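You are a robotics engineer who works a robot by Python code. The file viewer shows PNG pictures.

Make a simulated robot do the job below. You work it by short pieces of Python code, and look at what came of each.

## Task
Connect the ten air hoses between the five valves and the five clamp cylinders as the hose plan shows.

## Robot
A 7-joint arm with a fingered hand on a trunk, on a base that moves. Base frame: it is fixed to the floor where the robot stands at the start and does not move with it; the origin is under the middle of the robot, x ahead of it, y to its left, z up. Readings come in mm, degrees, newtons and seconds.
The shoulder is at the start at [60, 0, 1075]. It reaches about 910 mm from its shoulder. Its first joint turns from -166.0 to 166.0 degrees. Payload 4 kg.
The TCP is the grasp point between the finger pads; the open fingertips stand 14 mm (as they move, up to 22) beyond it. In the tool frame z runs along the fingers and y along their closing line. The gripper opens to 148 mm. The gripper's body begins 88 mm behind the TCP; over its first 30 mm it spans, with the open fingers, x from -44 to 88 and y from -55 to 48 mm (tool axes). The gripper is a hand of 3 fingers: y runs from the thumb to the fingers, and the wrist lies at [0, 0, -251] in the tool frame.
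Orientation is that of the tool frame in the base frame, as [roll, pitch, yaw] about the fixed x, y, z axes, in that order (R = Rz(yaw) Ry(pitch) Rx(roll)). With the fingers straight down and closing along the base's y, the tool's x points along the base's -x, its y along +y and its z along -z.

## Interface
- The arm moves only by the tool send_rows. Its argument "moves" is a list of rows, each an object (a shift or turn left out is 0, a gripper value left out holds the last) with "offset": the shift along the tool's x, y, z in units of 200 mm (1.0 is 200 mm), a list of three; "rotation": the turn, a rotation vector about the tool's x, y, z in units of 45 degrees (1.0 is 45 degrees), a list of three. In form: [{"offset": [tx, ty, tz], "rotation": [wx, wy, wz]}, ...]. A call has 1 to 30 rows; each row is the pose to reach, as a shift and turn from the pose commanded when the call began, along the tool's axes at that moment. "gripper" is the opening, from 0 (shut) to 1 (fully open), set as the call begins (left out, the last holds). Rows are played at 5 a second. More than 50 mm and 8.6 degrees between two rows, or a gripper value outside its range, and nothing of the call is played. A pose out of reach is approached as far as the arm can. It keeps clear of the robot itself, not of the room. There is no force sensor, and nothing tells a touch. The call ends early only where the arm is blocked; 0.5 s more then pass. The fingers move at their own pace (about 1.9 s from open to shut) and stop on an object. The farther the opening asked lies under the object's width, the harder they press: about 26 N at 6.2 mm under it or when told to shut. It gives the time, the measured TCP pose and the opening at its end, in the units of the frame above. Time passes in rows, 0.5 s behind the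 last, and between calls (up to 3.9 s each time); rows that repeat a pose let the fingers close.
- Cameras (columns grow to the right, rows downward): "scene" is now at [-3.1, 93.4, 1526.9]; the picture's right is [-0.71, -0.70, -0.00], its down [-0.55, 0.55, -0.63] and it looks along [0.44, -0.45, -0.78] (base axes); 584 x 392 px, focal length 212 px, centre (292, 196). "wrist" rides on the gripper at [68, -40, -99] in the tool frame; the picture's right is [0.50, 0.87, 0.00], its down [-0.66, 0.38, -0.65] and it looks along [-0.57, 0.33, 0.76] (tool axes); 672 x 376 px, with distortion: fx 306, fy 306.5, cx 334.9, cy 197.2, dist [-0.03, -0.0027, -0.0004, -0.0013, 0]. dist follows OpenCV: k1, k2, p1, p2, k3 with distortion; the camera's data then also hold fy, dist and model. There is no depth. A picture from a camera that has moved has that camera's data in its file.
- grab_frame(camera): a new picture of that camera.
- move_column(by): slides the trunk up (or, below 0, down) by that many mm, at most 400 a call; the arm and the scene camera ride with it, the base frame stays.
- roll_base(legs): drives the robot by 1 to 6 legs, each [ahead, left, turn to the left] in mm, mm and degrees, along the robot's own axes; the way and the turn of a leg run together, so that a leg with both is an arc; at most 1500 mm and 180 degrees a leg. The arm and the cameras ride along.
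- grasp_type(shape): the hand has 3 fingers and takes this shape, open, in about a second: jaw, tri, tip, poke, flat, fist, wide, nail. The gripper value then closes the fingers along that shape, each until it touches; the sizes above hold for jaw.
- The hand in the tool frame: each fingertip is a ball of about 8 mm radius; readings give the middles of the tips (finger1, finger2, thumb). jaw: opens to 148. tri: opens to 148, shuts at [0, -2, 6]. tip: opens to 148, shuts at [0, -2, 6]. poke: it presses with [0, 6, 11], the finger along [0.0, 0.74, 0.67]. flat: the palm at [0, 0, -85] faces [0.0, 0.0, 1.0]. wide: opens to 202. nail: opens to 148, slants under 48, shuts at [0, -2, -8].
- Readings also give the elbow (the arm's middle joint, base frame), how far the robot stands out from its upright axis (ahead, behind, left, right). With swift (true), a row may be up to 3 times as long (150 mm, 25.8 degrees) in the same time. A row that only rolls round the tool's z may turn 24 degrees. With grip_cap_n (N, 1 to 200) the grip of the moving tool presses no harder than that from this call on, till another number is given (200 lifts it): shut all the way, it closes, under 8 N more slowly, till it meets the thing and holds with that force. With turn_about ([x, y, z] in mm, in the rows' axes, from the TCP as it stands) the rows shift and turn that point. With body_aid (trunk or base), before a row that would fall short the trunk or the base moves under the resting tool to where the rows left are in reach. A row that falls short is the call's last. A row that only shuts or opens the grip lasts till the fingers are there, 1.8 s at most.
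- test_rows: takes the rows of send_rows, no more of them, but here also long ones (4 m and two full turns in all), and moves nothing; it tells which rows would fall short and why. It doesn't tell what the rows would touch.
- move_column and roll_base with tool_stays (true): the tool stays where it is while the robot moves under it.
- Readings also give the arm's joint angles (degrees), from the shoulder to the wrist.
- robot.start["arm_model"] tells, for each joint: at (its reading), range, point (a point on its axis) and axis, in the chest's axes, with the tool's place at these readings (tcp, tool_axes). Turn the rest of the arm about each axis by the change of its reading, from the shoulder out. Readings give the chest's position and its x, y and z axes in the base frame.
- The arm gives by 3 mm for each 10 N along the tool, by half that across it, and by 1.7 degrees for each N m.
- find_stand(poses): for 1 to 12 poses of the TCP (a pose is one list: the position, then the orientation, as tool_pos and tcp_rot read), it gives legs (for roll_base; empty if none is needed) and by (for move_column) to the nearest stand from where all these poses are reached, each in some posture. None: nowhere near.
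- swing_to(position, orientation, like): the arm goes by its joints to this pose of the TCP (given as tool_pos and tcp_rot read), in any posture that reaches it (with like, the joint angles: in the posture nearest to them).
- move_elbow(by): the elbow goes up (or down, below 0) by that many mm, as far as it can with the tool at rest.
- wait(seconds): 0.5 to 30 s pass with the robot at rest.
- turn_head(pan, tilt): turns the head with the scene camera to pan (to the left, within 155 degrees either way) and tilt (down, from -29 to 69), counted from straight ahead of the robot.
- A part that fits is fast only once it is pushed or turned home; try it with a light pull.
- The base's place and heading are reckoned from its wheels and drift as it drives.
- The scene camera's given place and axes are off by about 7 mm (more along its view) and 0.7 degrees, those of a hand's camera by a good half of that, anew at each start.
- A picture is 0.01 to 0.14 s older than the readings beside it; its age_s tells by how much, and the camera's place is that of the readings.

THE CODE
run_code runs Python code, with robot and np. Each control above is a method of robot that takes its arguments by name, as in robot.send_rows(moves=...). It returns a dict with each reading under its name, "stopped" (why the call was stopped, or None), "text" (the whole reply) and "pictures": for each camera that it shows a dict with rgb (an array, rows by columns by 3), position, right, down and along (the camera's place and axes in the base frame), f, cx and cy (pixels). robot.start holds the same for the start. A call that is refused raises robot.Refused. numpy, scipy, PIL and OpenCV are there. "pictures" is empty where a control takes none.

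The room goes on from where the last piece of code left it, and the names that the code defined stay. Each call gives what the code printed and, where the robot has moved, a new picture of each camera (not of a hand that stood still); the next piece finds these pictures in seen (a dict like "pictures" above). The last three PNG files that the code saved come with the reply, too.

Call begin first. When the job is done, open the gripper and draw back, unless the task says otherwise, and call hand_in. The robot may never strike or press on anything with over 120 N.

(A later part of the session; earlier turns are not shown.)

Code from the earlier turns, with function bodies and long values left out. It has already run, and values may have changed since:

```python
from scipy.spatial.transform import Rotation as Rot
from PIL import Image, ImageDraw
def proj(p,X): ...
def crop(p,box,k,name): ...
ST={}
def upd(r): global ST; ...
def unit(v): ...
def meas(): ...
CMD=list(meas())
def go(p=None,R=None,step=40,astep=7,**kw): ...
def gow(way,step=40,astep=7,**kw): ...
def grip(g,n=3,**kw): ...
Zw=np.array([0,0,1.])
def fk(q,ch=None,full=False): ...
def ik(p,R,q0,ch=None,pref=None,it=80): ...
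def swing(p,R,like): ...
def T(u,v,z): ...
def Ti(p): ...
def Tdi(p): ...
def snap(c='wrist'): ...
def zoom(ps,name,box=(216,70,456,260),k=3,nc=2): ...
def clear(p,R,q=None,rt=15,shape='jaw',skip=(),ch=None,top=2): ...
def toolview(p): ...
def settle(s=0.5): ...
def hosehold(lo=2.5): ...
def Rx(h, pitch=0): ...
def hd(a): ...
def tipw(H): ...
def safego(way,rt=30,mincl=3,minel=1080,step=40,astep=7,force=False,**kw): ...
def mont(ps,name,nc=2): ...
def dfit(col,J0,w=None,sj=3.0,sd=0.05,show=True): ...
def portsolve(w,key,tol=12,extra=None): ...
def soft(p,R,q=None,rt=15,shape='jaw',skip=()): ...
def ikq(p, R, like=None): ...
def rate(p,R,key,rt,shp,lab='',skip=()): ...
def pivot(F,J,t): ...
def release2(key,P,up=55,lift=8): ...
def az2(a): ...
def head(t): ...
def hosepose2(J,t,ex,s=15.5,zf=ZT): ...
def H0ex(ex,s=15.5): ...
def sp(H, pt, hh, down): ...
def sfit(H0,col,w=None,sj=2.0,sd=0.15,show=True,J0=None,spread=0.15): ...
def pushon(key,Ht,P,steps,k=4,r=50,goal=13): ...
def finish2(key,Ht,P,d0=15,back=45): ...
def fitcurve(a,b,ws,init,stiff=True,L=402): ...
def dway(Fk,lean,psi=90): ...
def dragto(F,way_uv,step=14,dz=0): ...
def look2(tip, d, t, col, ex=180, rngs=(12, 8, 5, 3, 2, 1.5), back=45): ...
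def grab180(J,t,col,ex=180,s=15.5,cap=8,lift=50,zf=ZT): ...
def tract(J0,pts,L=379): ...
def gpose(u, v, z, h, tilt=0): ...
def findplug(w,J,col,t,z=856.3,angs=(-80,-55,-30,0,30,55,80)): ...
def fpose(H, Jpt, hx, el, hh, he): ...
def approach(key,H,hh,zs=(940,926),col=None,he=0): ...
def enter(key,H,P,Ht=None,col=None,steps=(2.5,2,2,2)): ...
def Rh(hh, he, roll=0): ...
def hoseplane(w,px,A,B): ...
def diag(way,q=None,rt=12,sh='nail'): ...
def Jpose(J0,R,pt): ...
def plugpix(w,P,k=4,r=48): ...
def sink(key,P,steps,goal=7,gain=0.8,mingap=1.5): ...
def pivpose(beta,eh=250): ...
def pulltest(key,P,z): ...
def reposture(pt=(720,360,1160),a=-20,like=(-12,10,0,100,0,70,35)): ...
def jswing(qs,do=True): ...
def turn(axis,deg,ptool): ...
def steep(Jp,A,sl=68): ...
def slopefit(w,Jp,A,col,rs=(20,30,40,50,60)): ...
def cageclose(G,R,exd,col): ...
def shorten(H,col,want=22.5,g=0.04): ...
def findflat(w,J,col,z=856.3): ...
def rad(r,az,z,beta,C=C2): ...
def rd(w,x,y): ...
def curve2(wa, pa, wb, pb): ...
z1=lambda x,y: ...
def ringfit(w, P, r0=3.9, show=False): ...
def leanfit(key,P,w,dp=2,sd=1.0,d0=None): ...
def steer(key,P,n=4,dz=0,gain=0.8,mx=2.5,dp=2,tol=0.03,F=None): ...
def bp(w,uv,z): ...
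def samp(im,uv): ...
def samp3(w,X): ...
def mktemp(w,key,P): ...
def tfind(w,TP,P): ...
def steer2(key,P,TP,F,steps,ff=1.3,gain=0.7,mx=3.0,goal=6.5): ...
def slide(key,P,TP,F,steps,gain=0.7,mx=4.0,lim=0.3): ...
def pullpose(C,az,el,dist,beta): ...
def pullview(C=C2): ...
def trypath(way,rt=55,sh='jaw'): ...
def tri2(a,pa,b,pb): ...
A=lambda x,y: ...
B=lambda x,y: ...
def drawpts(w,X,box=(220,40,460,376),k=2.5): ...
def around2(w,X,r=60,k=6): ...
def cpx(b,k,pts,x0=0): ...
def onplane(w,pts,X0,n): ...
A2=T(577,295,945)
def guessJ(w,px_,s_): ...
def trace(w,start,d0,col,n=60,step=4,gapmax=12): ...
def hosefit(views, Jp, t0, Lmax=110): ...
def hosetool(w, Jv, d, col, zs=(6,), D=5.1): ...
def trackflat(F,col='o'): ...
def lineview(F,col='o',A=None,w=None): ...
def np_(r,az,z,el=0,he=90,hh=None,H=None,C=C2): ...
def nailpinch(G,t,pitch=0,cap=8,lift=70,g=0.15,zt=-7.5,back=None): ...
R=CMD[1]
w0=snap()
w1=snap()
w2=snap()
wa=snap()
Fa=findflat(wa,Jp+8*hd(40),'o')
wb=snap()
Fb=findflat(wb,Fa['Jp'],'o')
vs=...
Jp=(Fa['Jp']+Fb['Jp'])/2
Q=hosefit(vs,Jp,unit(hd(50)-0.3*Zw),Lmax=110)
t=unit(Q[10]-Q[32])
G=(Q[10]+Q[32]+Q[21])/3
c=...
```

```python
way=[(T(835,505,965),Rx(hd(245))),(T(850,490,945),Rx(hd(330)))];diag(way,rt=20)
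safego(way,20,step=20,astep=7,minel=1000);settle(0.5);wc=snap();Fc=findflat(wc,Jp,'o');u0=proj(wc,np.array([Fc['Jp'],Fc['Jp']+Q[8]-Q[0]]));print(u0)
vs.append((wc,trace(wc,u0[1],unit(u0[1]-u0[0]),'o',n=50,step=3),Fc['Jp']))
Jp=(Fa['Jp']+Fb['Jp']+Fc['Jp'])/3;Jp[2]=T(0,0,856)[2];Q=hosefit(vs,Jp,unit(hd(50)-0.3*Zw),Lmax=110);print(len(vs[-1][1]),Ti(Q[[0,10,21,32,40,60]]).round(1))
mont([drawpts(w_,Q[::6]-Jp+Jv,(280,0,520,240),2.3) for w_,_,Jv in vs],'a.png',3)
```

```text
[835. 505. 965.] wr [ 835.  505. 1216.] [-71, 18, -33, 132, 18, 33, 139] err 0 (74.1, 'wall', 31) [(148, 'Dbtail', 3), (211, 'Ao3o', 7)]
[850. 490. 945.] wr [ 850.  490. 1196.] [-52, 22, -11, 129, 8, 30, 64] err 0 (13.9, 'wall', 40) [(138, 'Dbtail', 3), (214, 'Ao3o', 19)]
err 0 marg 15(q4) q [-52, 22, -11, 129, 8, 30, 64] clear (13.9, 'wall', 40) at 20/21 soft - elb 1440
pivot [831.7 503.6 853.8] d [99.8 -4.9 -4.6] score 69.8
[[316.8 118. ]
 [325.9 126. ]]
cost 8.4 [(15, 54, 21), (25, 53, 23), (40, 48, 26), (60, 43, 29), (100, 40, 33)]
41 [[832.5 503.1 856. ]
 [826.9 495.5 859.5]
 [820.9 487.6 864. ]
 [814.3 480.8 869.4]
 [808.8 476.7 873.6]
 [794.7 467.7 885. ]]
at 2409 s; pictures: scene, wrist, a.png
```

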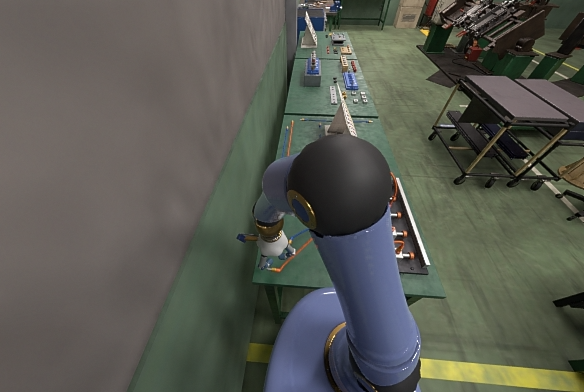

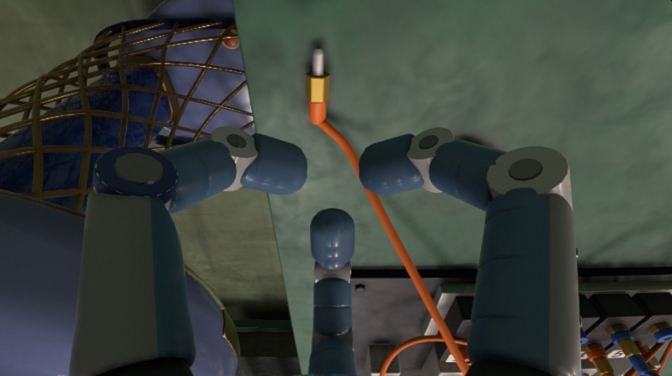

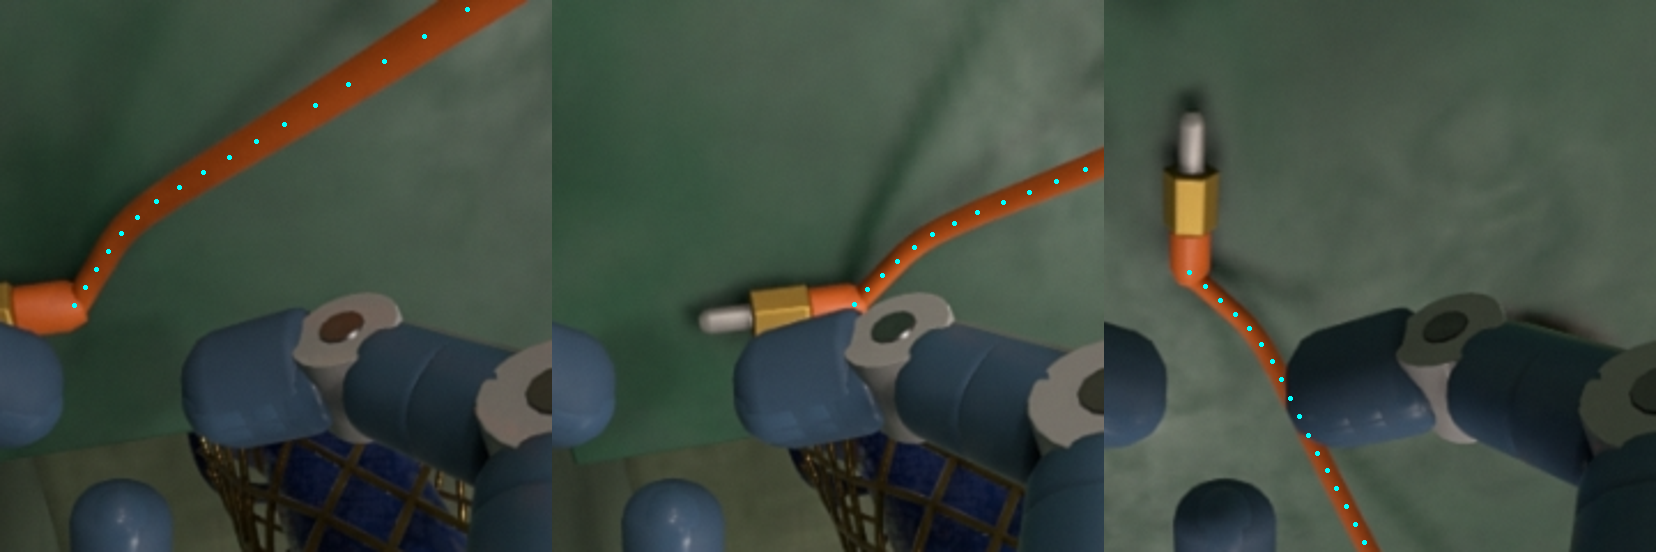

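```python
t=unit(Q[10]-Q[32]);G=(Q[10]+Q[32]+Q[21])/3;R_=Rx(hd(head(t)+181),-20)
way=[(T(825,490,965),Rx(hd(300))),(T(825,495,960),Rx(hd(250),-5)),(G-R_@np.array([0,-3.5,-8])-55*R_[:,2],R_)];diag(way,rt=18)
grip(0.13,n=2);safego(way,18,step=15,astep=6,minel=1000,mincl=8)
w2=nailpinch(G,hd(head(t)+1),pitch=-20,g=0.13,zt=-8)
```

```text
[825. 490. 965.] wr [ 825.  490. 1216.] [-56, 17, -19, 131, 10, 33, 89] err 0 (50.6, 'wall', 40) [(134, 'Dbtail', 3), (223, 'Ao3o', 18)]
[825. 495. 960.] wr [ 832.  516. 1210.] [-73, 18, -34, 134, 12, 28, 140] err 0 (82.7, 'wall', 31) [(140, 'Dbtail', 3), (204, 'Ao3o', 7)]
[828. 503. 908.] wr [ 883.  569. 1144.] [-96, 37, -46, 135, 15, 21, 171] err 0 (44.1, 'wall', 39) [(127, 'Dbtail', 3), (205, 'Ao3o', 7)]
err 0 marg 1(q7) q [-96, 37, -46, 135, 15, 21, 171] clear (18.5, 'wall', 40) at 0/22 soft - elb 1413
err 0 marg 12(q7) q [-87, 45, -39, 133, 30, 13, 157] clear (-0.8, 'table', 15) at 2/3 soft - elb 1376
closed 2.9 [[10.1, 7.4, -6.6], [-9.0, 6.0, -6.2], [-0.2, -10.9, -6.8]]
1.9 [[10.3, 6.3, -6.3], [-8.1, 5.5, -7.8], [0.3, -10.2, -6.9]]
at 2422 s; pictures: scene, wrist, a.png
```

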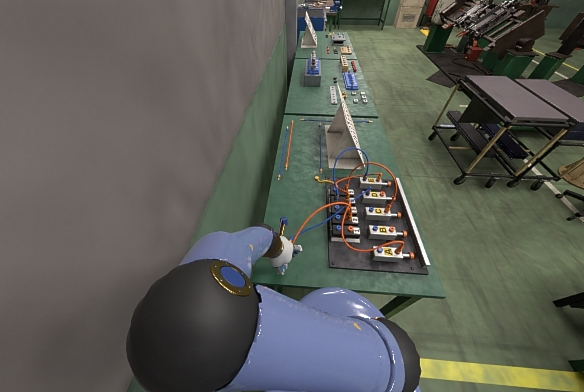

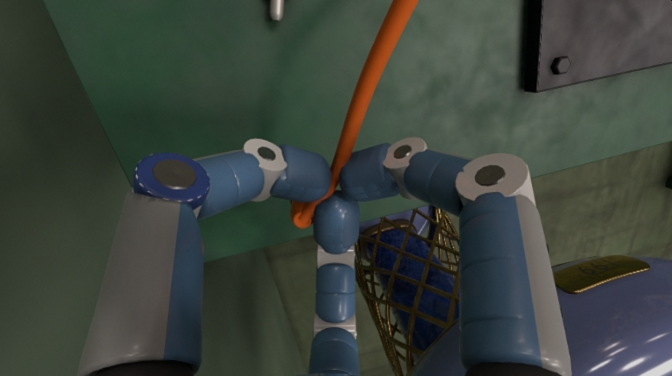

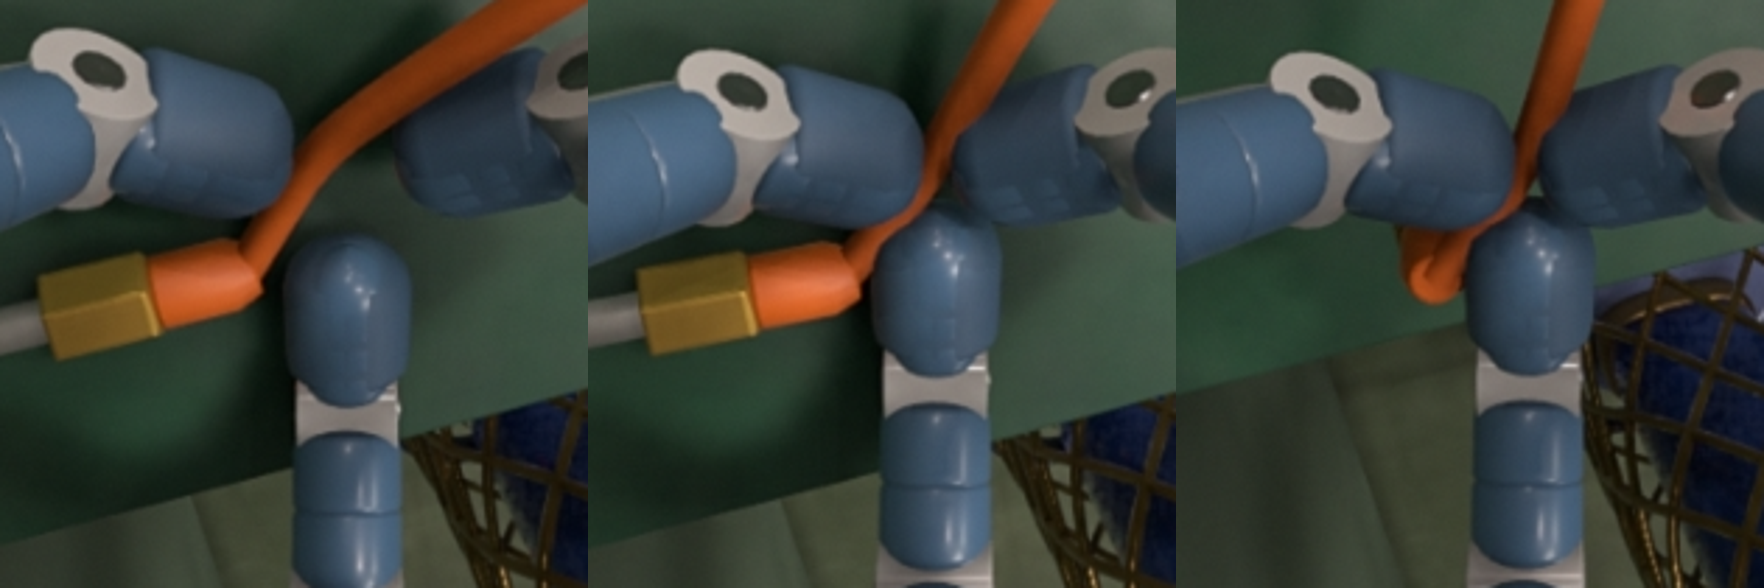

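```python
print(ST['joint angles'],Ti(np.array(ST['elbow'])),clear(*meas(),np.array(ST['joint angles']),10,'nail',top=3));settle(2);print(ST['finger_gap'],ST['fingertips']);crop(snap(),(270,110,400,250),7,'a.png')
```

```text
[-100.2, 39.0, -57.2, 135.5, 31.0, 23.5, 150.4] [ 846.2  760.8 1407.2] [(66.2, 'wall', 39), (69.4, 'table', 15), (99.4, 'apron', 15)]
1.9 [[10.3, 6.3, -6.3], [-8.1, 5.5, -7.8], [0.3, -10.2, -6.9]]
at 2428 s; pictures: scene, wrist, a.png
```

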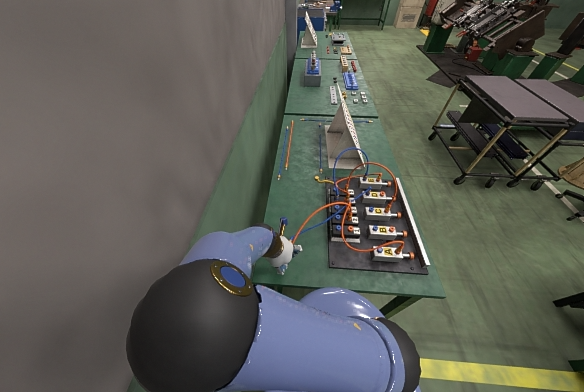

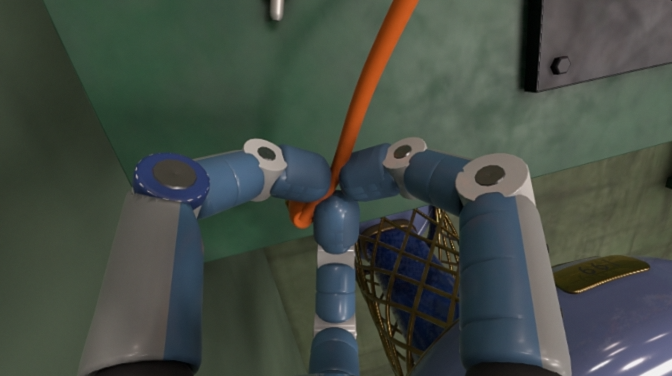

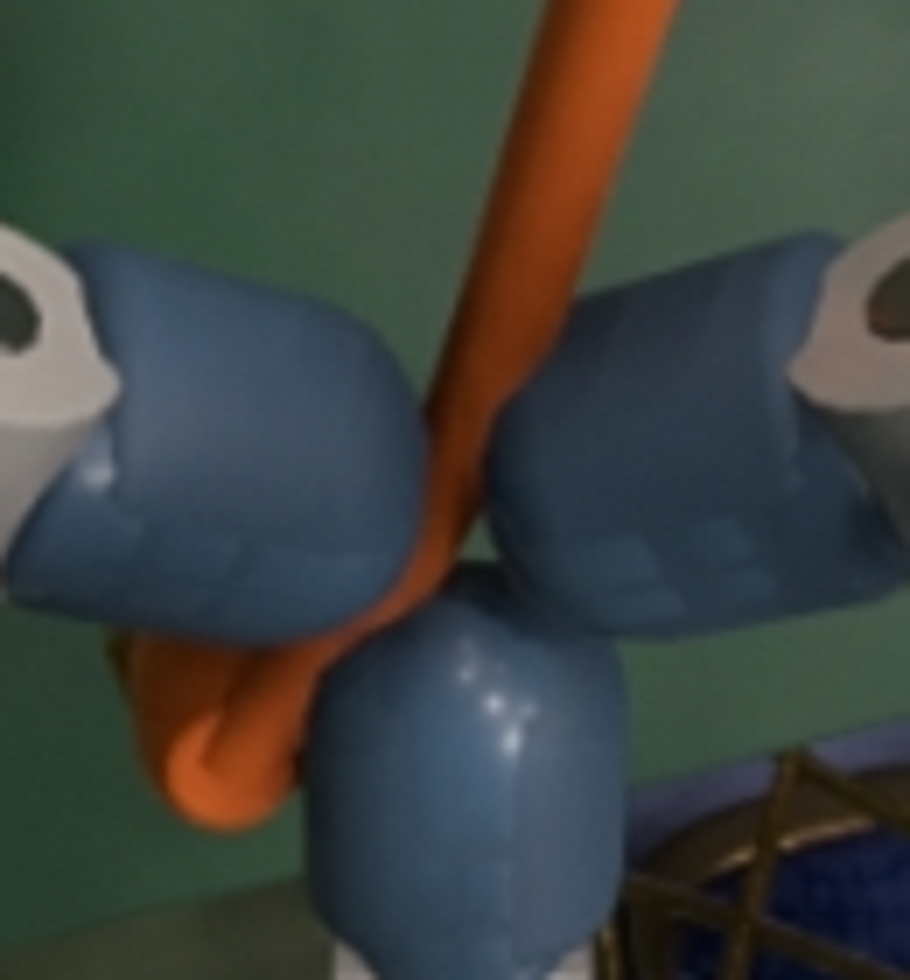

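```python
tv=toolview(snap());c_=np.array(tv['position']);r_=rd(tv,301,219);Jt=c_+r_*(-7-c_[2])/r_[2];print(Jt)
Hn=dict(J=Jt,d=np.array([-1.,0,0]),tip=Jt+46*np.array([-1.,0,0]))
wayN=[np_(290,41,985,12,78),np_(245,55,1030,5,85),np_(200,90,1055),np_(235,125,1055),np_(262,150,1055)]
q=diag(wayN,rt=10);ims=[]
for p in wayN:
    safego([p],10,step=12,astep=5,minel=1000,mincl=20);w=snap();ims.append(w);hosehold(1.0)
zoom(ims,'a.png',(220,0,560,300),1.1,5)
```

```text
[-20.3  -4.4  -7. ]
[777. 475. 982.] wr [ 816.  509. 1228.] [-100, 29, -70, 135, 26, 36, 151] err 0 (110.7, 'wall', 39) [(146, 'Dbtail', 27), (182, 'Ao3o', 3)]
[ 702.  481. 1025.] wr [ 715.  499. 1275.] [-116, 9, -99, 140, 8, 39, 136] err 0 (159.7, 'valves', 3) [(160, 'Ao3o', 3), (198, 'Dbtail', 27)]
[ 573.  475. 1048.] wr [ 573.  475. 1299.] [-122, 4, -132, 136, 4, 47, 76] err 0 (154.2, 'Ab', 3) [(119, 'Ao3o', 3), (218, 'Co5o', 7)]
[ 450.  468. 1048.] wr [ 450.  468. 1299.] [-113, -6, -142, 127, -5, 48, 29] err 0 (106.8, 'Ao', 0) [(84, 'Ao3o', 2), (175, 'Co5o', 7)]
[ 365.  412. 1048.] wr [ 365.  412. 1299.] [-112, -23, -142, 108, -17, 55, 8] err 0 (108.1, 'Ao', 24) [(102, 'Ao3o', 25), (131, 'Co5o', 7)]
err 0 marg 12(q4) q [-100, 29, -70, 135, 26, 36, 151] clear (78.7, 'wall', 39) at 0/3 soft - elb 1422
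gap 1.8 [[10.8, 6.2, -6.8], [-8.1, 5.5, -7.8], [0.3, -10.2, -6.9]]
err 0 marg 7(q4) q [-116, 9, -99, 140, 8, 39, 136] clear (136.4, 'wall', 39) at 0/4 soft - elb 1462
gap 1.8 [[9.2, 6.2, -6.6], [-8.1, 5.5, -7.8], [0.3, -10.2, -6.9]]
err 0 marg 7(q4) q [-122, 4, -132, 136, 4, 47, 76] clear (154.2, 'Ab', 3) at 7/8 soft - elb 1492
gap 1.7 [[9.2, 6.2, -6.6], [-8.1, 5.5, -7.8], [0.3, -10.2, -6.9]]
err 0 marg 10(q3) q [-109, -6, -137, 127, -6, 48, 30] clear (106.8, 'Ao', 0) at 7/8 soft - elb 1489
gap 1.5 [[9.2, 6.2, -6.6], [-8.1, 5.5, -7.8], [0.3, -10.2, -6.9]]
err 0 marg 23(q3) q [-100, -28, -124, 108, -27, 58, 17] clear (100.9, 'Ao', 0) at 1/5 soft - elb 1444
gap 1.5 [[9.2, 6.2, -6.6], [-8.1, 5.5, -7.8], [0.3, -10.2, -6.9]]
at 2441 s; pictures: scene, wrist, a.png
```

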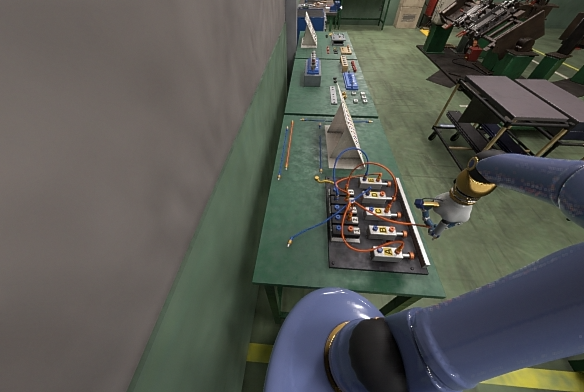

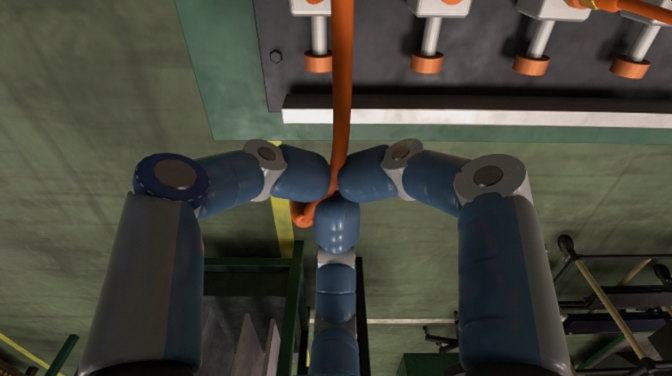

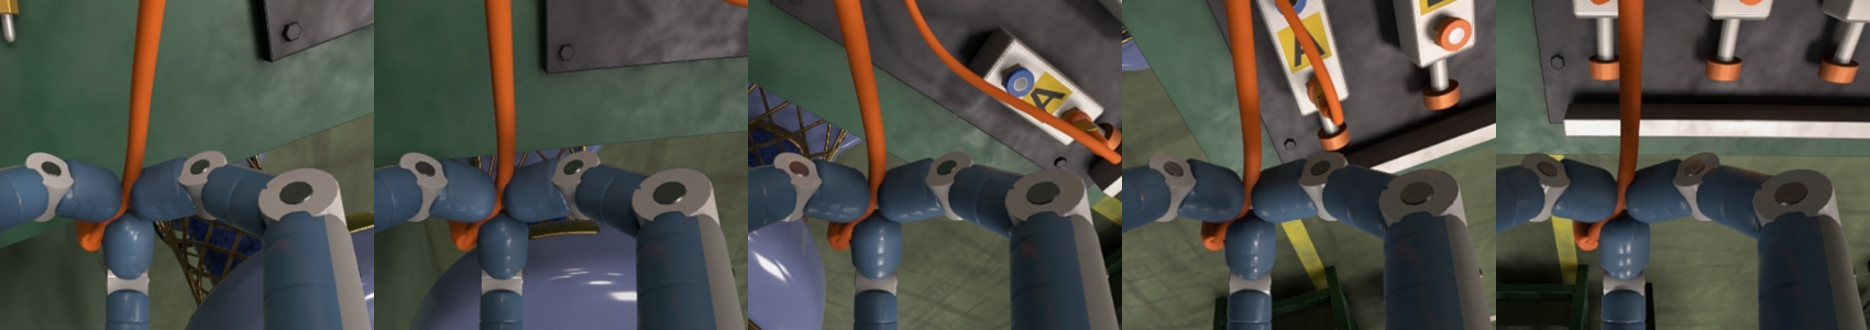

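```python
wayD=[fpose(Hn,(365,350,1060),345,40,158,50),fpose(Hn,(365,270,1075),10,70,150,20),fpose(Hn,(380,185,1060),30,80,145,10),fpose(Hn,(420,155,1000),30,85,140,6),fpose(Hn,(420,155,946),30,85,140,6)]
diag(wayD,rt=10)
for pp in (np_(235,125,1055),np_(215,112,1055),np_(225,118,1075)):
    qa,e,_=ik(*pp,np.array([-109,-3,-137,130,-6,48,45.]));qb,e2,_=ik(*pp,np.array([20,5,-5,130,0,48,45.]));print(qa.round(),qb.round(),e,e2)
    print([ (np.linalg.norm(fk(qa+(qb-qa)*f_)[0]-pp[0]).round(),np.degrees(Rot.from_matrix(fk(qa+(qb-qa)*f_)[1].T@pp[1]).magnitude()).round()) for f_ in (.25,.5,.75)])
```

```text
[ 383.  340. 1068.] wr [ 233.  401. 1260.] [-93, -56, -113, 87, -11, 71, -10] err 0 (131.2, 'Ao', 27) [(97, 'Co5o', 3), (121, 'Ao3o', 27)]
[ 376.  264. 1093.] wr [ 165.  381. 1161.] [-97, -79, -106, 69, 3, 76, -20] err 0 (133.0, 'Co', 15) [(72, 'Co5o', 12), (162, 'Ao3o', 31)]
[ 386.  179. 1080.] wr [ 179.  320. 1099.] [-110, -83, -115, 56, 21, 74, -25] err 3 (120.3, 'Co', 31) [(38, 'Co5o', 27), (153, 'Dbtail', 15)]
[ 424.  148. 1020.] wr [ 231.  308. 1028.] [-115, -83, -128, 63, 39, 65, -36] err 4 (61.0, 'Co', 33) [(12, 'Co5o', 33), (80, 'Dbtail', 27)]
[424. 148. 966.] wr [231. 308. 974.] [-123, -83, -144, 57, 54, 73, -45] err 16 (11.9, 'Co', 33) [(13, 'Co5o', 33), (47, 'Dbtail', 27)]
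[-108.   -7. -137.  127.   -6.   48.   30.] [ 24.   5.  -7. 127.   1.  48.  24.] 4.548481043912727e-05 2.238279851872509e-06
[(np.float64(23.0), np.float64(4.0)), (np.float64(31.0), np.float64(5.0)), (np.float64(20.0), np.float64(4.0))]
[-112.   -1. -134.  132.   -1.   47.   46.] [ 19.   1.  -4. 132.   0.  47.  45.] 0.00013596376087185167 4.147275993481839e-06
[(np.float64(3.0), np.float64(1.0)), (np.float64(4.0), np.float64(1.0)), (np.float64(3.0), np.float64(1.0))]
[-109.   -0. -135.  129.   -0.   51.   35.] [ 21.   0.  -5. 129.   0.  51.  35.] 7.576128773753093e-05 2.776038738235138e-05
[(np.float64(0.0), np.float64(0.0)), (np.float64(0.0), np.float64(0.0)), (np.float64(0.0), np.float64(0.0))]
at 2441 s; pictures: none, as the robot has not moved
```

```python
pp=np_(225,118,1075);safego([np_(240,130,1068),pp],10,step=12,astep=5,minel=1000,mincl=20);qa=np.array(ST['joint angles']);print(qa)
qb,e2,_=ik(*pp,np.array([qa[0]+qa[2]+5,0,-5,*qa[3:]]));print(qb.round())
dev=[np.linalg.norm(fk(qa+(qb-qa)*f_)[0]-pp[0]).round() for f_ in (.25,.5,.75)];print(dev)
if max(dev)<40: swing(*pp,qb);settle(0.5);hosehold(1.0)
```

```text
err 0 marg 18(q4) q [-90, 0, -117, 129, 0, 51, 35] clear (106.6, 'Ao', 24) at 0/7 soft - elb 1456
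[ -87.9    0.  -114.8  129.2   -0.3   50.6   34.8]
[-163.  -83.   26.  146.   44.  114.  -68.]
[np.float64(325.0), np.float64(474.0), np.float64(428.0)]
at 2447 s; pictures: scene, wrist
```

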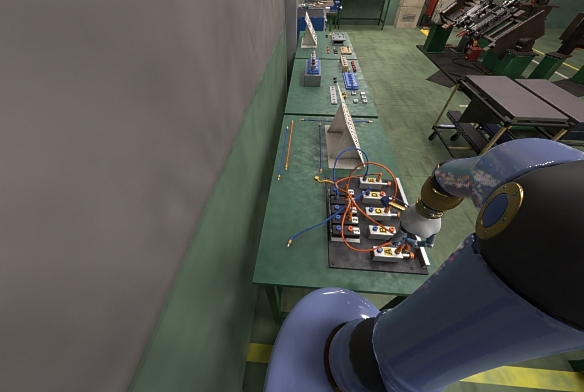

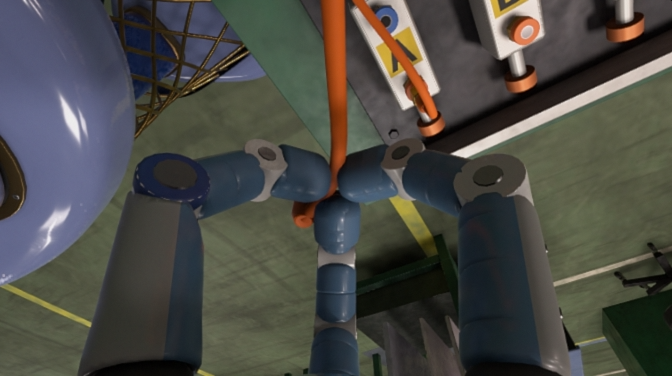

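```python
qb,e2,_=ik(*pp,np.array([qa[0]-qa[2]-5,0,-5,*qa[3:]]));print(qb.round())
dev=[np.linalg.norm(fk(qa+(qb-qa)*f_)[0]-pp[0]).round() for f_ in (.25,.5,.75)];print(dev)
if max(dev)<40: swing(*pp,qb);settle(0.5);hosehold(1.0);print(ST['joint angles'])
diag([np_(262,150,1055)]+wayD,rt=10)
```

```text
[ 22.   0.  -5. 129.  -0.  51.  35.]
[np.float64(2.0), np.float64(1.0), np.float64(1.0)]
pos [618.2, 292.7, 1074.8] rot [180.0, -0.1, -81.0] q [-113.7, 0.6, -140.6, 128.3, 0.6, 52.1, 34.7] elb [818.5, 486.7, 1497.1] gap 1.5 chest [860.7, 568.2, 1157.6] t 2454.3
gap 1.5 [[9.2, 6.2, -6.6], [-7.7, 7.0, -8.1], [0.3, -10.2, -6.9]]
[-113.3, 1.0, -140.4, 128.1, 0.8, 52.6, 34.5]
[ 365.  412. 1048.] wr [ 365.  412. 1299.] [-112, -23, -142, 108, -17, 55, 8] err 0 (108.1, 'Ao', 24) [(102, 'Ao3o', 25), (131, 'Co5o', 7)]
[ 383.  340. 1068.] wr [ 233.  401. 1260.] [-100, -47, -129, 87, 4, 71, -21] err 0 (131.2, 'Ao', 27) [(97, 'Co5o', 3), (121, 'Ao3o', 27)]
[ 376.  264. 1093.] wr [ 165.  381. 1161.] [-101, -70, -121, 69, 19, 77, -30] err 0 (133.0, 'Co', 15) [(72, 'Co5o', 12), (162, 'Ao3o', 31)]
[ 386.  179. 1080.] wr [ 179.  320. 1099.] [-111, -82, -119, 56, 25, 75, -27] err 0 (120.3, 'Co', 31) [(38, 'Co5o', 27), (153, 'Dbtail', 15)]
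[ 424.  148. 1020.] wr [ 231.  308. 1028.] [-115, -83, -128, 63, 39, 65, -36] err 4 (61.0, 'Co', 33) [(12, 'Co5o', 33), (80, 'Dbtail', 27)]
[424. 148. 966.] wr [231. 308. 974.] [-123, -83, -144, 57, 54, 73, -45] err 16 (11.9, 'Co', 33) [(13, 'Co5o', 33), (47, 'Dbtail', 27)]
at 2455 s; pictures: scene, wrist
```

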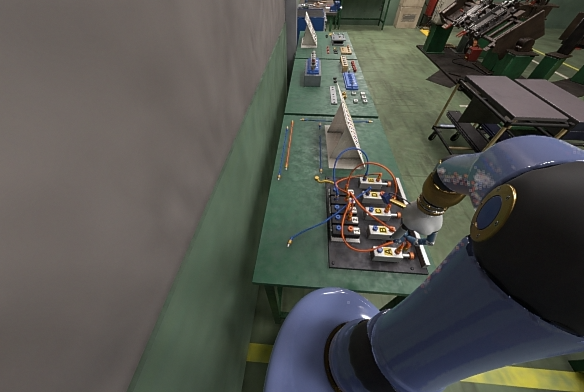

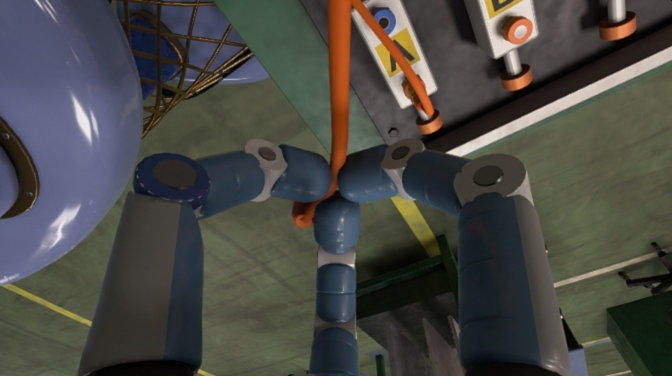

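```python
qa=np.array(ST['joint angles']);pp=np_(240,135,1075);qb,e2,_=ik(*pp,np.array([22,10,-3,120,0,50,15.]));print(qb.round(),e2)
for f_ in (.2,.4,.6,.8):
    q=qa+(qb-qa)*f_;p_,R_=fk(q)[:2];print(Ti(p_).round(),np.degrees(Rot.from_matrix(R_.T@pp[1]).magnitude()).round(),round(np.linalg.norm(p_-A2)),clear(p_,R_,q,10,'nail',top=1),soft(p_,R_,q,10,'nail')[0])
swing(*pp,qb);settle(0.5);hosehold(1.0);print(ST['joint angles'])
```

```text
[ 27.   8.  -6. 119.   1.  53.  11.] 5.648207169329088e-05
[ 463.  466. 1086.] 14.0 250 [(145.6, 'Ao', 0)] (122, 'Ao3o', 0)
[ 449.  461. 1089.] 11.0 254 [(144.8, 'Ao', 0)] (122, 'Ao3o', 0)
[ 438.  456. 1084.] 8.0 254 [(137.7, 'Ao', 0)] (116, 'Ao3o', 0)
[ 427.  453. 1075.] 4.0 253 [(127.6, 'Ao', 0)] (108, 'Ao3o', 0)
Traceback (most recent call last):
  File "code386", line 4, in <module>
    swing(*pp,qb);settle(0.5);hosehold(1.0);print(ST['joint angles'])
    ~~~~~^^^^^^^^
  File "code10", line 6, in swing
    r=upd(robot.swing_to(position=np.array(p).tolist(),orientation=rpy(R).tolist(),like=list(map(float,like))));CMD[0],CMD[1]=np.array(p,float),R.copy()
          ~~~~~~~~~~~~~~^^^^^^^^^^^^^^^^^^^^^^^^^^^^^^^^^^^^^^^^^^^^^^^^^^^^^^^^^^^^^^^^^^^^^^^^^^^^^^^^^^^^^^
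Refused: it found no way there; nothing moved
at 2457 s; pictures: scene, wrist
```

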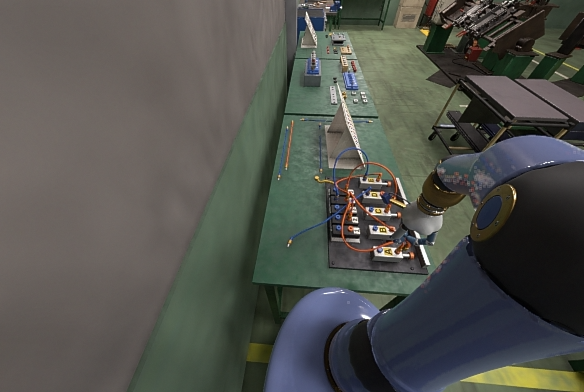

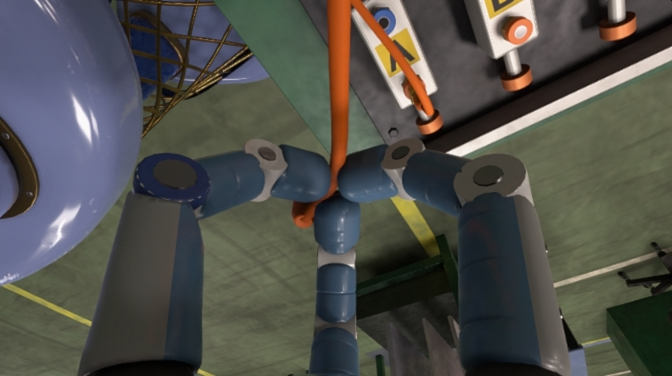

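```python
def qs(): print(np.round(ST['joint angles']).astype(int).tolist(),'gap',ST['finger_gap'])
way=[np_(190,105,1068),np_(160,85,1060),np_(185,55,1050),np_(215,35,1035)];diag(way,rt=10)
for p in way:
    safego([p],10,step=12,astep=5,minel=1000,mincl=20);qs()
```

```text
[ 529.  458. 1061.] wr [ 529.  458. 1312.] [-118, 0, -135, 130, 0, 50, 58] err 0 (148.1, 'Ao', 3) [(112, 'Ao3o', 1), (187, 'Co5o', 7)]
[ 585.  435. 1053.] wr [ 585.  435. 1304.] [-126, -4, -130, 129, -4, 48, 94] err 0 (150.3, '2o', 3) [(129, 'Ao3o', 3), (191, 'Co5o', 7)]
[ 668.  432. 1043.] wr [ 668.  432. 1294.] [-139, -7, -127, 129, -8, 47, 142] err 0 (148.7, '1b', 3) [(148, 'Ao3o', 3), (182, 'Dbtail', 27)]
[ 734.  410. 1028.] wr [ 734.  410. 1279.] [-163, -14, -142, 123, -12, 46, 171] err 12 (146.6, 'valves', 3) [(158, 'Ao3o', 3), (163, 'Dbtail', 25)]
err 0 marg 9(q3) q [-118, 0, -135, 130, 0, 50, 58] clear (136.9, 'Ao', 1) at 0/3 soft - elb 1494
[-116, 1, -133, 130, 0, 51, 58] gap 1.5
err 0 marg 16(q3) q [-123, -4, -127, 129, -5, 49, 94] clear (150.3, '2o', 3) at 3/4 soft - elb 1492
[-116, -5, -120, 128, -5, 49, 95] gap 1.5
err 0 marg 18(q4) q [-133, -9, -120, 129, -10, 47, 144] clear (148.6, '1b', 3) at 5/7 soft - elb 1488
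[-130, -8, -118, 128, -10, 48, 144] gap 1.5
err 12 marg 1(q1) q [-163, -14, -142, 123, -12, 46, 171] clear (145.5, '1b', 3) at 1/4 soft - elb 1477
Traceback (most recent call last):
  File "code387", line 4, in <module>
    safego([p],10,step=12,astep=5,minel=1000,mincl=20);qs()
    ~~~~~~^^^^^^^^^^^^^^^^^^^^^^^^^^^^^^^^^^^^^^^^^^^^
  File "code80", line 12, in safego
    if not force and (e[0]>2 or e[2]<mincl or e[3]<minel): raise RuntimeError('unsafe path')
                                                           ^^^^^^^^^^^^^^^^^^^^^^^^^^^^^^^^^
RuntimeError: unsafe path
at 2463 s; pictures: scene, wrist
```

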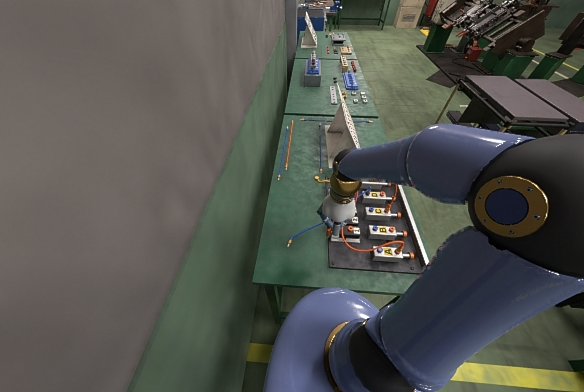

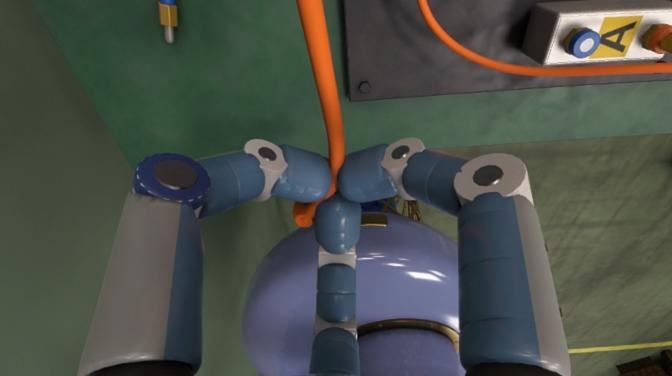

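```python
qn=np.array(ST['joint angles'])
for r_,az_,z_ in ((200,75,1090),(200,80,1120),(215,80,1130),(190,85,1150)):
    pp=np_(r_,az_,z_);qb,e2,_=ik(*pp,np.array([-5,-5,0,130,0,50,110.]),pref=np.array([-5,-5,0,130,0,50,110.]));print(r_,az_,z_,round(np.linalg.norm(pp[0]-A2)),qb.round(),round(e2,1),end=' | ');diag([pp],rt=10)
```

```text
200 75 1090 227 [ -3.  -6.  -3. 133.  -0.  54. 106.] 0.0 | [ 619.  470. 1083.] wr [ 619.  470. 1334.] [-120, 12, -125, 133, 12, 55, 92] err 0 (197.2, '1o', 3) [(170, 'Ao3o', 3), (241, 'Co5o', 40)]
200 80 1120 246 [ -3.  -9.  -5. 130.  -1.  60.  98.] 0.0 | [ 604.  473. 1113.] wr [ 604.  473. 1364.] [-121, 15, -131, 130, 13, 61, 82] err 0 (221.7, '2o', 3) [(189, 'Ao3o', 3), (246, 'Co5o', 7)]
215 80 1130 264 [ -3. -13.  -5. 131.  -1.  62.  99.] 0.0 | [ 607.  488. 1123.] wr [ 607.  488. 1374.] [-124, 19, -136, 131, 15, 64, 80] err 0 (208.9, 'wall', 47) [(201, 'Ao3o', 3), (263, 'Co5o', 7)]
190 85 1150 261 [ -2. -10.  -7. 124.  -1.  65.  91.] 0.0 | [ 587.  464. 1143.] wr [ 587.  464. 1394.] [-120, 15, -134, 124, 12, 67, 75] err 0 (227.9, 'wall', 47) [(208, 'Ao3o', 3), (242, 'Co5o', 7)]
at 2463 s; pictures: none, as the robot has not moved
```

```python
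upd(robot.move_elbow(by=-45));qs();print(Ti(np.array(ST['elbow'])))
pp=np_(200,78,1115);diag([pp],rt=10);safego([pp],10,step=12,astep=5,minel=1000,mincl=20);qs()
upd(robot.move_elbow(by=80));qs();print(Ti(np.array(ST['elbow'])),Tdi(meas()[0]-CMD[0]))
```

```text
[-114, -31, -90, 128, -38, 58, 171] gap 1.5
[ 472.6  650.8 1443.8]
[ 610.  472. 1108.] wr [ 610.  472. 1359.] [-90, -42, -65, 130, -39, 74, 146] err 0 (217.9, '2o', 3) [(187, 'Ao3o', 3), (247, 'Co5o', 7)]
err 0 marg 6(q7) q [-91, -42, -65, 130, -39, 75, 146] clear (162.2, '1b', 3) at 0/5 soft - elb 1418
[-87, -37, -65, 129, -35, 72, 141] gap 1.6
[-53, -14, -48, 129, -12, 61, 114] gap 1.6
[ 551.4  764.6 1488.4] [-2.3 -0.9  4.7]
at 2472 s; pictures: scene, wrist
```

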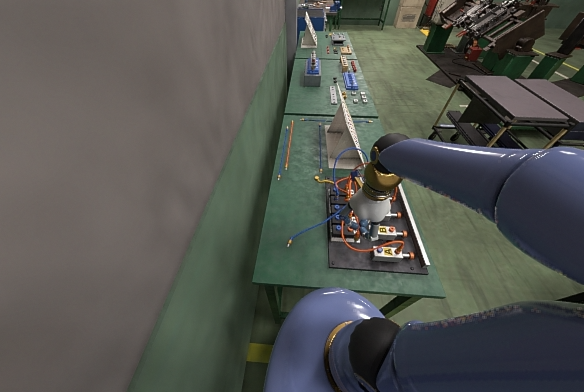

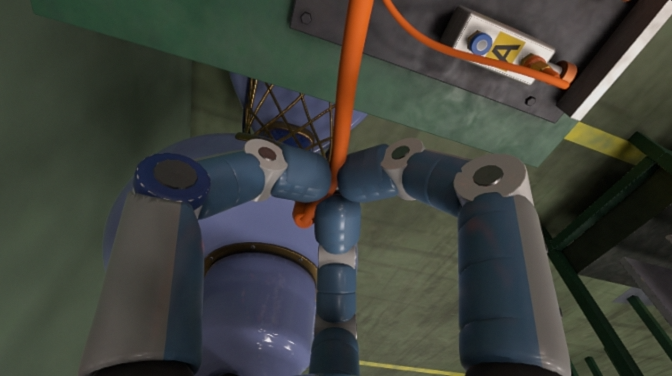

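```python
pp=np_(150,88,1050);diag([pp],rt=10);safego([pp],10,step=12,astep=5,minel=1000,mincl=20);qs()
upd(robot.move_elbow(by=40));qs()
wayE=[np_(195,122,1055),np_(255,150,1055)];diag(wayE+wayD,rt=10)
```

```text
[ 577.  425. 1043.] wr [ 577.  425. 1294.] [-51, 11, -63, 128, 13, 48, 72] err 0 (136.3, '2o', 3) [(118, 'Ao3o', 13), (178, 'Co5o', 7)]
err 0 marg 17(q4) q [-51, 11, -63, 128, 13, 48, 72] clear (136.3, '2o', 3) at 3/4 soft - elb 1485
[-48, 9, -59, 127, 10, 49, 74] gap 1.6
[-48, 9, -59, 127, 10, 49, 74] gap 1.6
[ 481.  441. 1048.] wr [ 481.  441. 1299.] [-28, 11, -56, 125, 12, 49, 23] err 0 (110.3, 'Ao', 13) [(83, 'Ao3o', 0), (155, 'Co5o', 7)]
[ 372.  409. 1048.] wr [ 372.  409. 1299.] [-2, 25, -46, 108, 21, 56, -24] err 0 (106.3, 'Ao', 24) [(99, 'Ao3o', 25), (126, 'Co5o', 7)]
[ 383.  340. 1068.] wr [ 233.  401. 1260.] [29, 39, -28, 87, 50, 88, -54] err 0 (131.2, 'Ao', 27) [(97, 'Co5o', 3), (121, 'Ao3o', 27)]
[ 376.  264. 1093.] wr [ 165.  381. 1161.] [43, 56, -14, 69, 73, 104, -55] err 0 (133.0, 'Co', 15) [(72, 'Co5o', 12), (162, 'Ao3o', 31)]
[ 386.  179. 1080.] wr [ 179.  320. 1099.] [42, 68, -7, 56, 86, 100, -44] err 0 (120.3, 'Co', 31) [(38, 'Co5o', 27), (153, 'Dbtail', 15)]
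[ 424.  148. 1020.] wr [ 231.  308. 1028.] [39, 72, -4, 63, 91, 92, -49] err 0 (61.0, 'Co', 33) [(12, 'Co5o', 33), (80, 'Dbtail', 27)]
[424. 148. 966.] wr [231. 308. 974.] [39, 80, -4, 57, 91, 92, -51] err 0 (11.9, 'Co', 33) [(13, 'Co5o', 33), (47, 'Dbtail', 27)]
at 2479 s; pictures: scene, wrist
```

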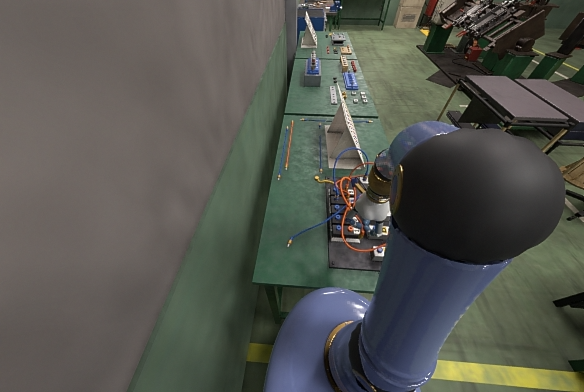

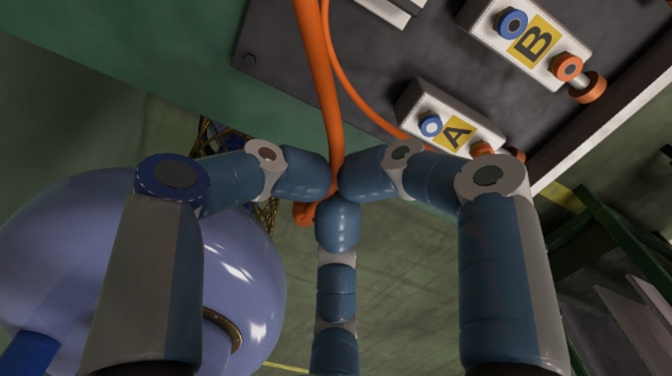

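```python
wayD=[fpose(Hn,(365,350,1060),350,35,135,55),fpose(Hn,(365,275,1080),15,62,135,25),fpose(Hn,(378,190,1065),35,78,140,10)];diag(wayE+wayD,rt=10)
safego(wayE,10,step=12,astep=5,minel=1000,mincl=20);qs();ims=[]
for p in wayD:
    safego([p],10,step=10,astep=4,minel=1000,mincl=20);qs();settle(0.5);s=snap('scene');ims+=[snap(),np.array(Image.fromarray(s['rgb']).crop((290,110,490,290)).resize((420,376),Image.BICUBIC))]
    if ST['finger_gap']<0.8: break
mont(ims,'a.png',2)
```

```text
[ 481.  441. 1048.] wr [ 481.  441. 1299.] [-28, 11, -56, 125, 12, 49, 23] err 0 (110.3, 'Ao', 13) [(83, 'Ao3o', 0), (155, 'Co5o', 7)]
[ 372.  409. 1048.] wr [ 372.  409. 1299.] [-2, 25, -46, 108, 21, 56, -24] err 0 (106.3, 'Ao', 24) [(99, 'Ao3o', 25), (126, 'Co5o', 7)]
[ 383.  340. 1067.] wr [ 264.  445. 1261.] [27, 31, -29, 100, 56, 74, -65] err 0 (123.7, 'Ao', 27) [(101, 'Co5o', 3), (114, 'Ao3o', 27)]
[ 377.  270. 1098.] wr [ 196.  428. 1169.] [42, 48, -16, 86, 78, 95, -69] err 0 (142.4, 'Co', 15) [(76, 'Co5o', 24), (152, 'Ao3o', 31)]
[ 384.  185. 1085.] wr [ 189.  341. 1100.] [42, 64, -8, 65, 88, 98, -51] err 0 (121.9, 'Co', 31) [(38, 'Co5o', 27), (160, 'Dbtail', 15)]
err 0 marg 19(q4) q [-2, 25, -46, 108, 21, 56, -24] clear (100.9, 'Ao', 12) at 9/13 soft - elb 1453
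[-1, 24, -45, 108, 20, 57, -23] gap 1.6
err 0 marg 39(q4) q [28, 31, -28, 100, 55, 74, -65] clear (108.4, 'Ao', 24) at 0/9 soft - elb 1429
[26, 31, -30, 100, 56, 75, -64] gap 0.8
err 0 marg 20(q6) q [41, 48, -16, 86, 79, 95, -69] clear (129.9, 'Ao', 27) at 0/7 soft - elb 1358
[42, 47, -16, 86, 78, 95, -68] gap 0.9
err 0 marg 17(q6) q [42, 64, -8, 65, 88, 98, -51] clear (121.9, 'Co', 31) at 3/4 soft (38, 'Co5o', 27) elb 1274
[43, 63, -7, 65, 88, 97, -50] gap 0.8
at 2496 s; pictures: scene, wrist, a.png
```

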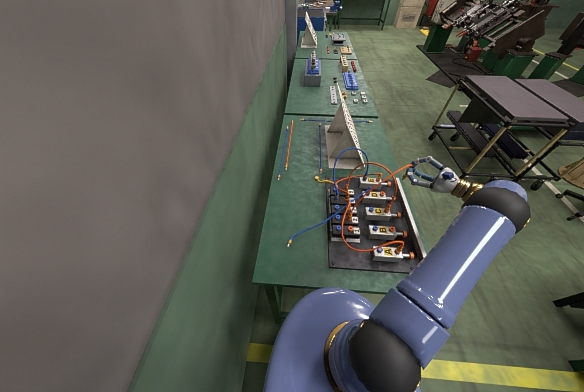

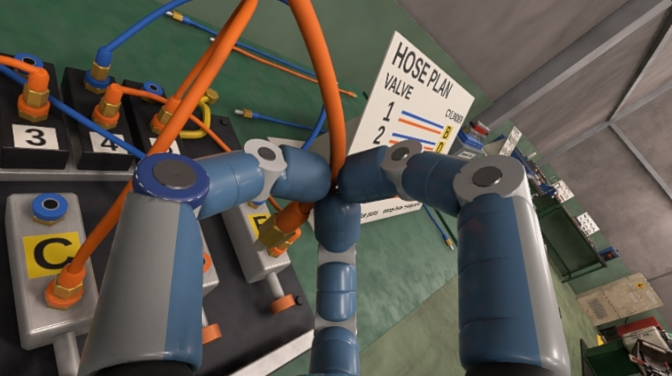

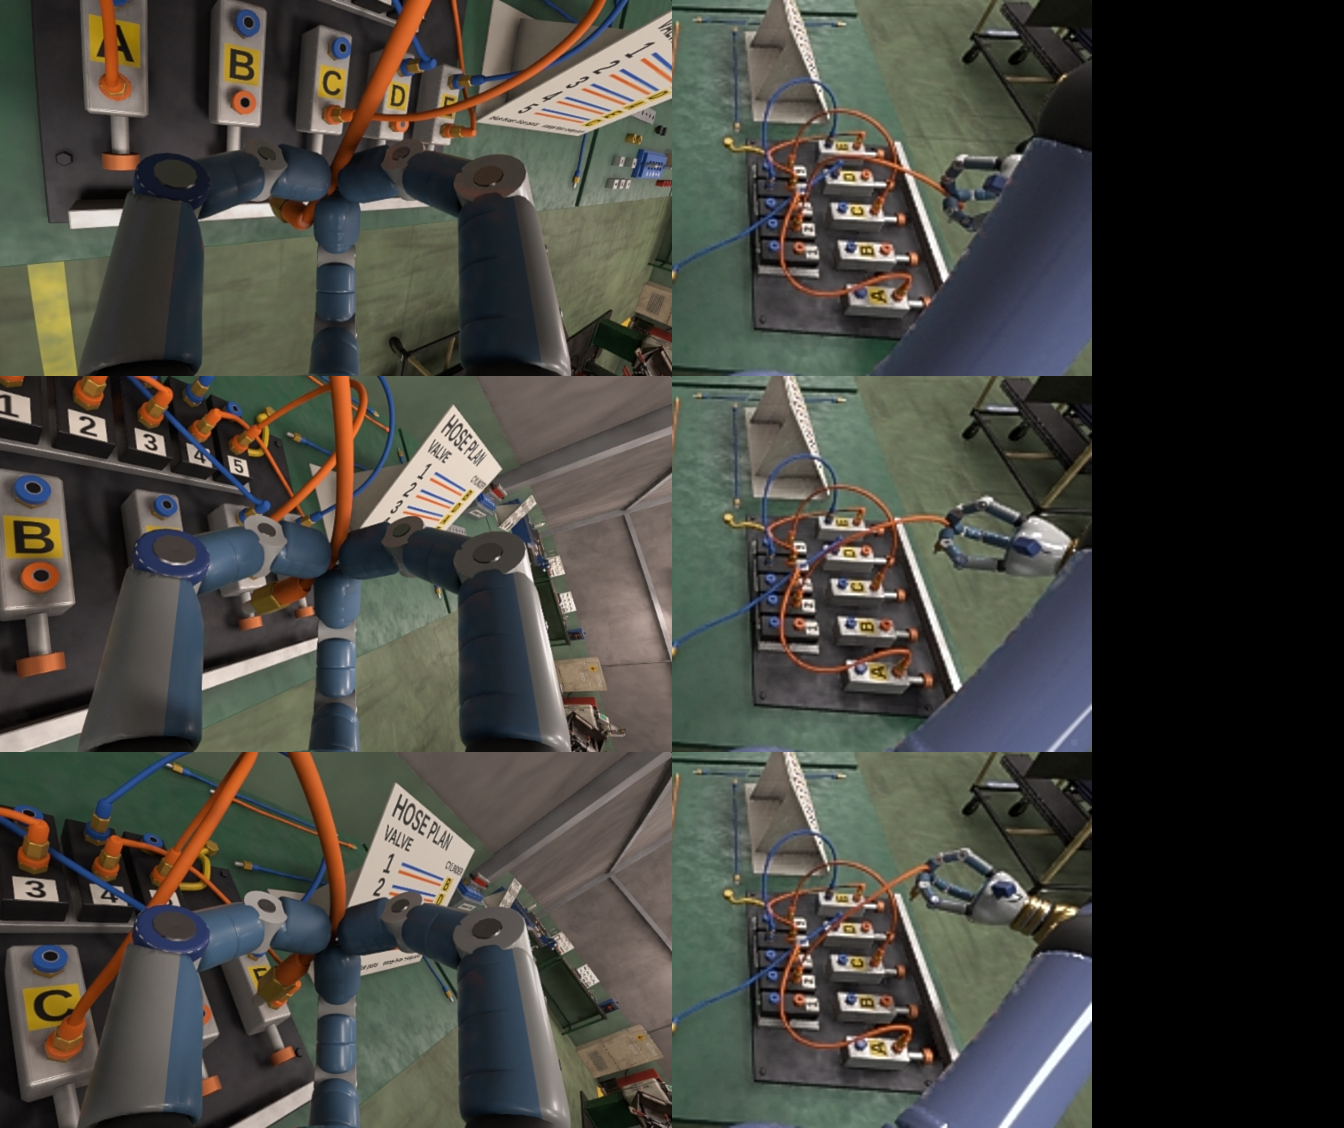

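```python
print(ST['fingertips'])
way=[fpose(Hn,(400,163,1030),35,80,139,8),fpose(Hn,(418,155,995),35,82,138,6)];diag(way,rt=10)
safego(way,10,step=6,astep=3,minel=1000,mincl=15);qs();settle(2)
H=dfit('o',np.array([-21.,-5,-4]),sj=4);P=portsolve(H['w'],'Do');print('tip-P',Tdi(tipw(H)[0]-P),ST['fingertips']);Image.fromarray(H['img']).save('a.png')
```

```text
[[8.8, 5.5, -7.7], [-6.3, 7.0, -7.6], [-0.2, -9.7, -7.5]]
[ 405.  157. 1050.] wr [ 214.  319. 1062.] [40, 68, -5, 64, 90, 93, -51] err 0 (86.5, 'Co', 31) [(14, 'Co5o', 31), (114, 'Dbtail', 27)]
[ 423.  149. 1015.] wr [ 235.  315. 1024.] [39, 71, -4, 65, 92, 91, -54] err 0 (53.7, 'Co', 33) [(12, 'Co5o', 33), (75, 'Dbtail', 27)]
err 0 marg 20(q6) q [39, 71, -4, 65, 92, 91, -54] clear (53.7, 'Co', 33) at 3/4 soft (11, 'Co5o', 31) elb 1232
[38, 70, -5, 66, 93, 91, -54] gap 1.2
dangle tip [-65.5  -8.4  -0.8] J [-19.6  -4.6   0.2] off [-4.1 -0.3] score 66.5 83 sd [0.6 0.2 0.5]
solve n 1 True d [-1.1 -1.4  0. ] rot [0. 0. 0.] rms 0.0
tip-P [ 0.  -3.5 39.9] [[8.8, 5.5, -7.7], [-6.3, 7.0, -7.6], [-0.2, -9.7, -7.5]]
at 2505 s; pictures: scene, wrist, a.png
```

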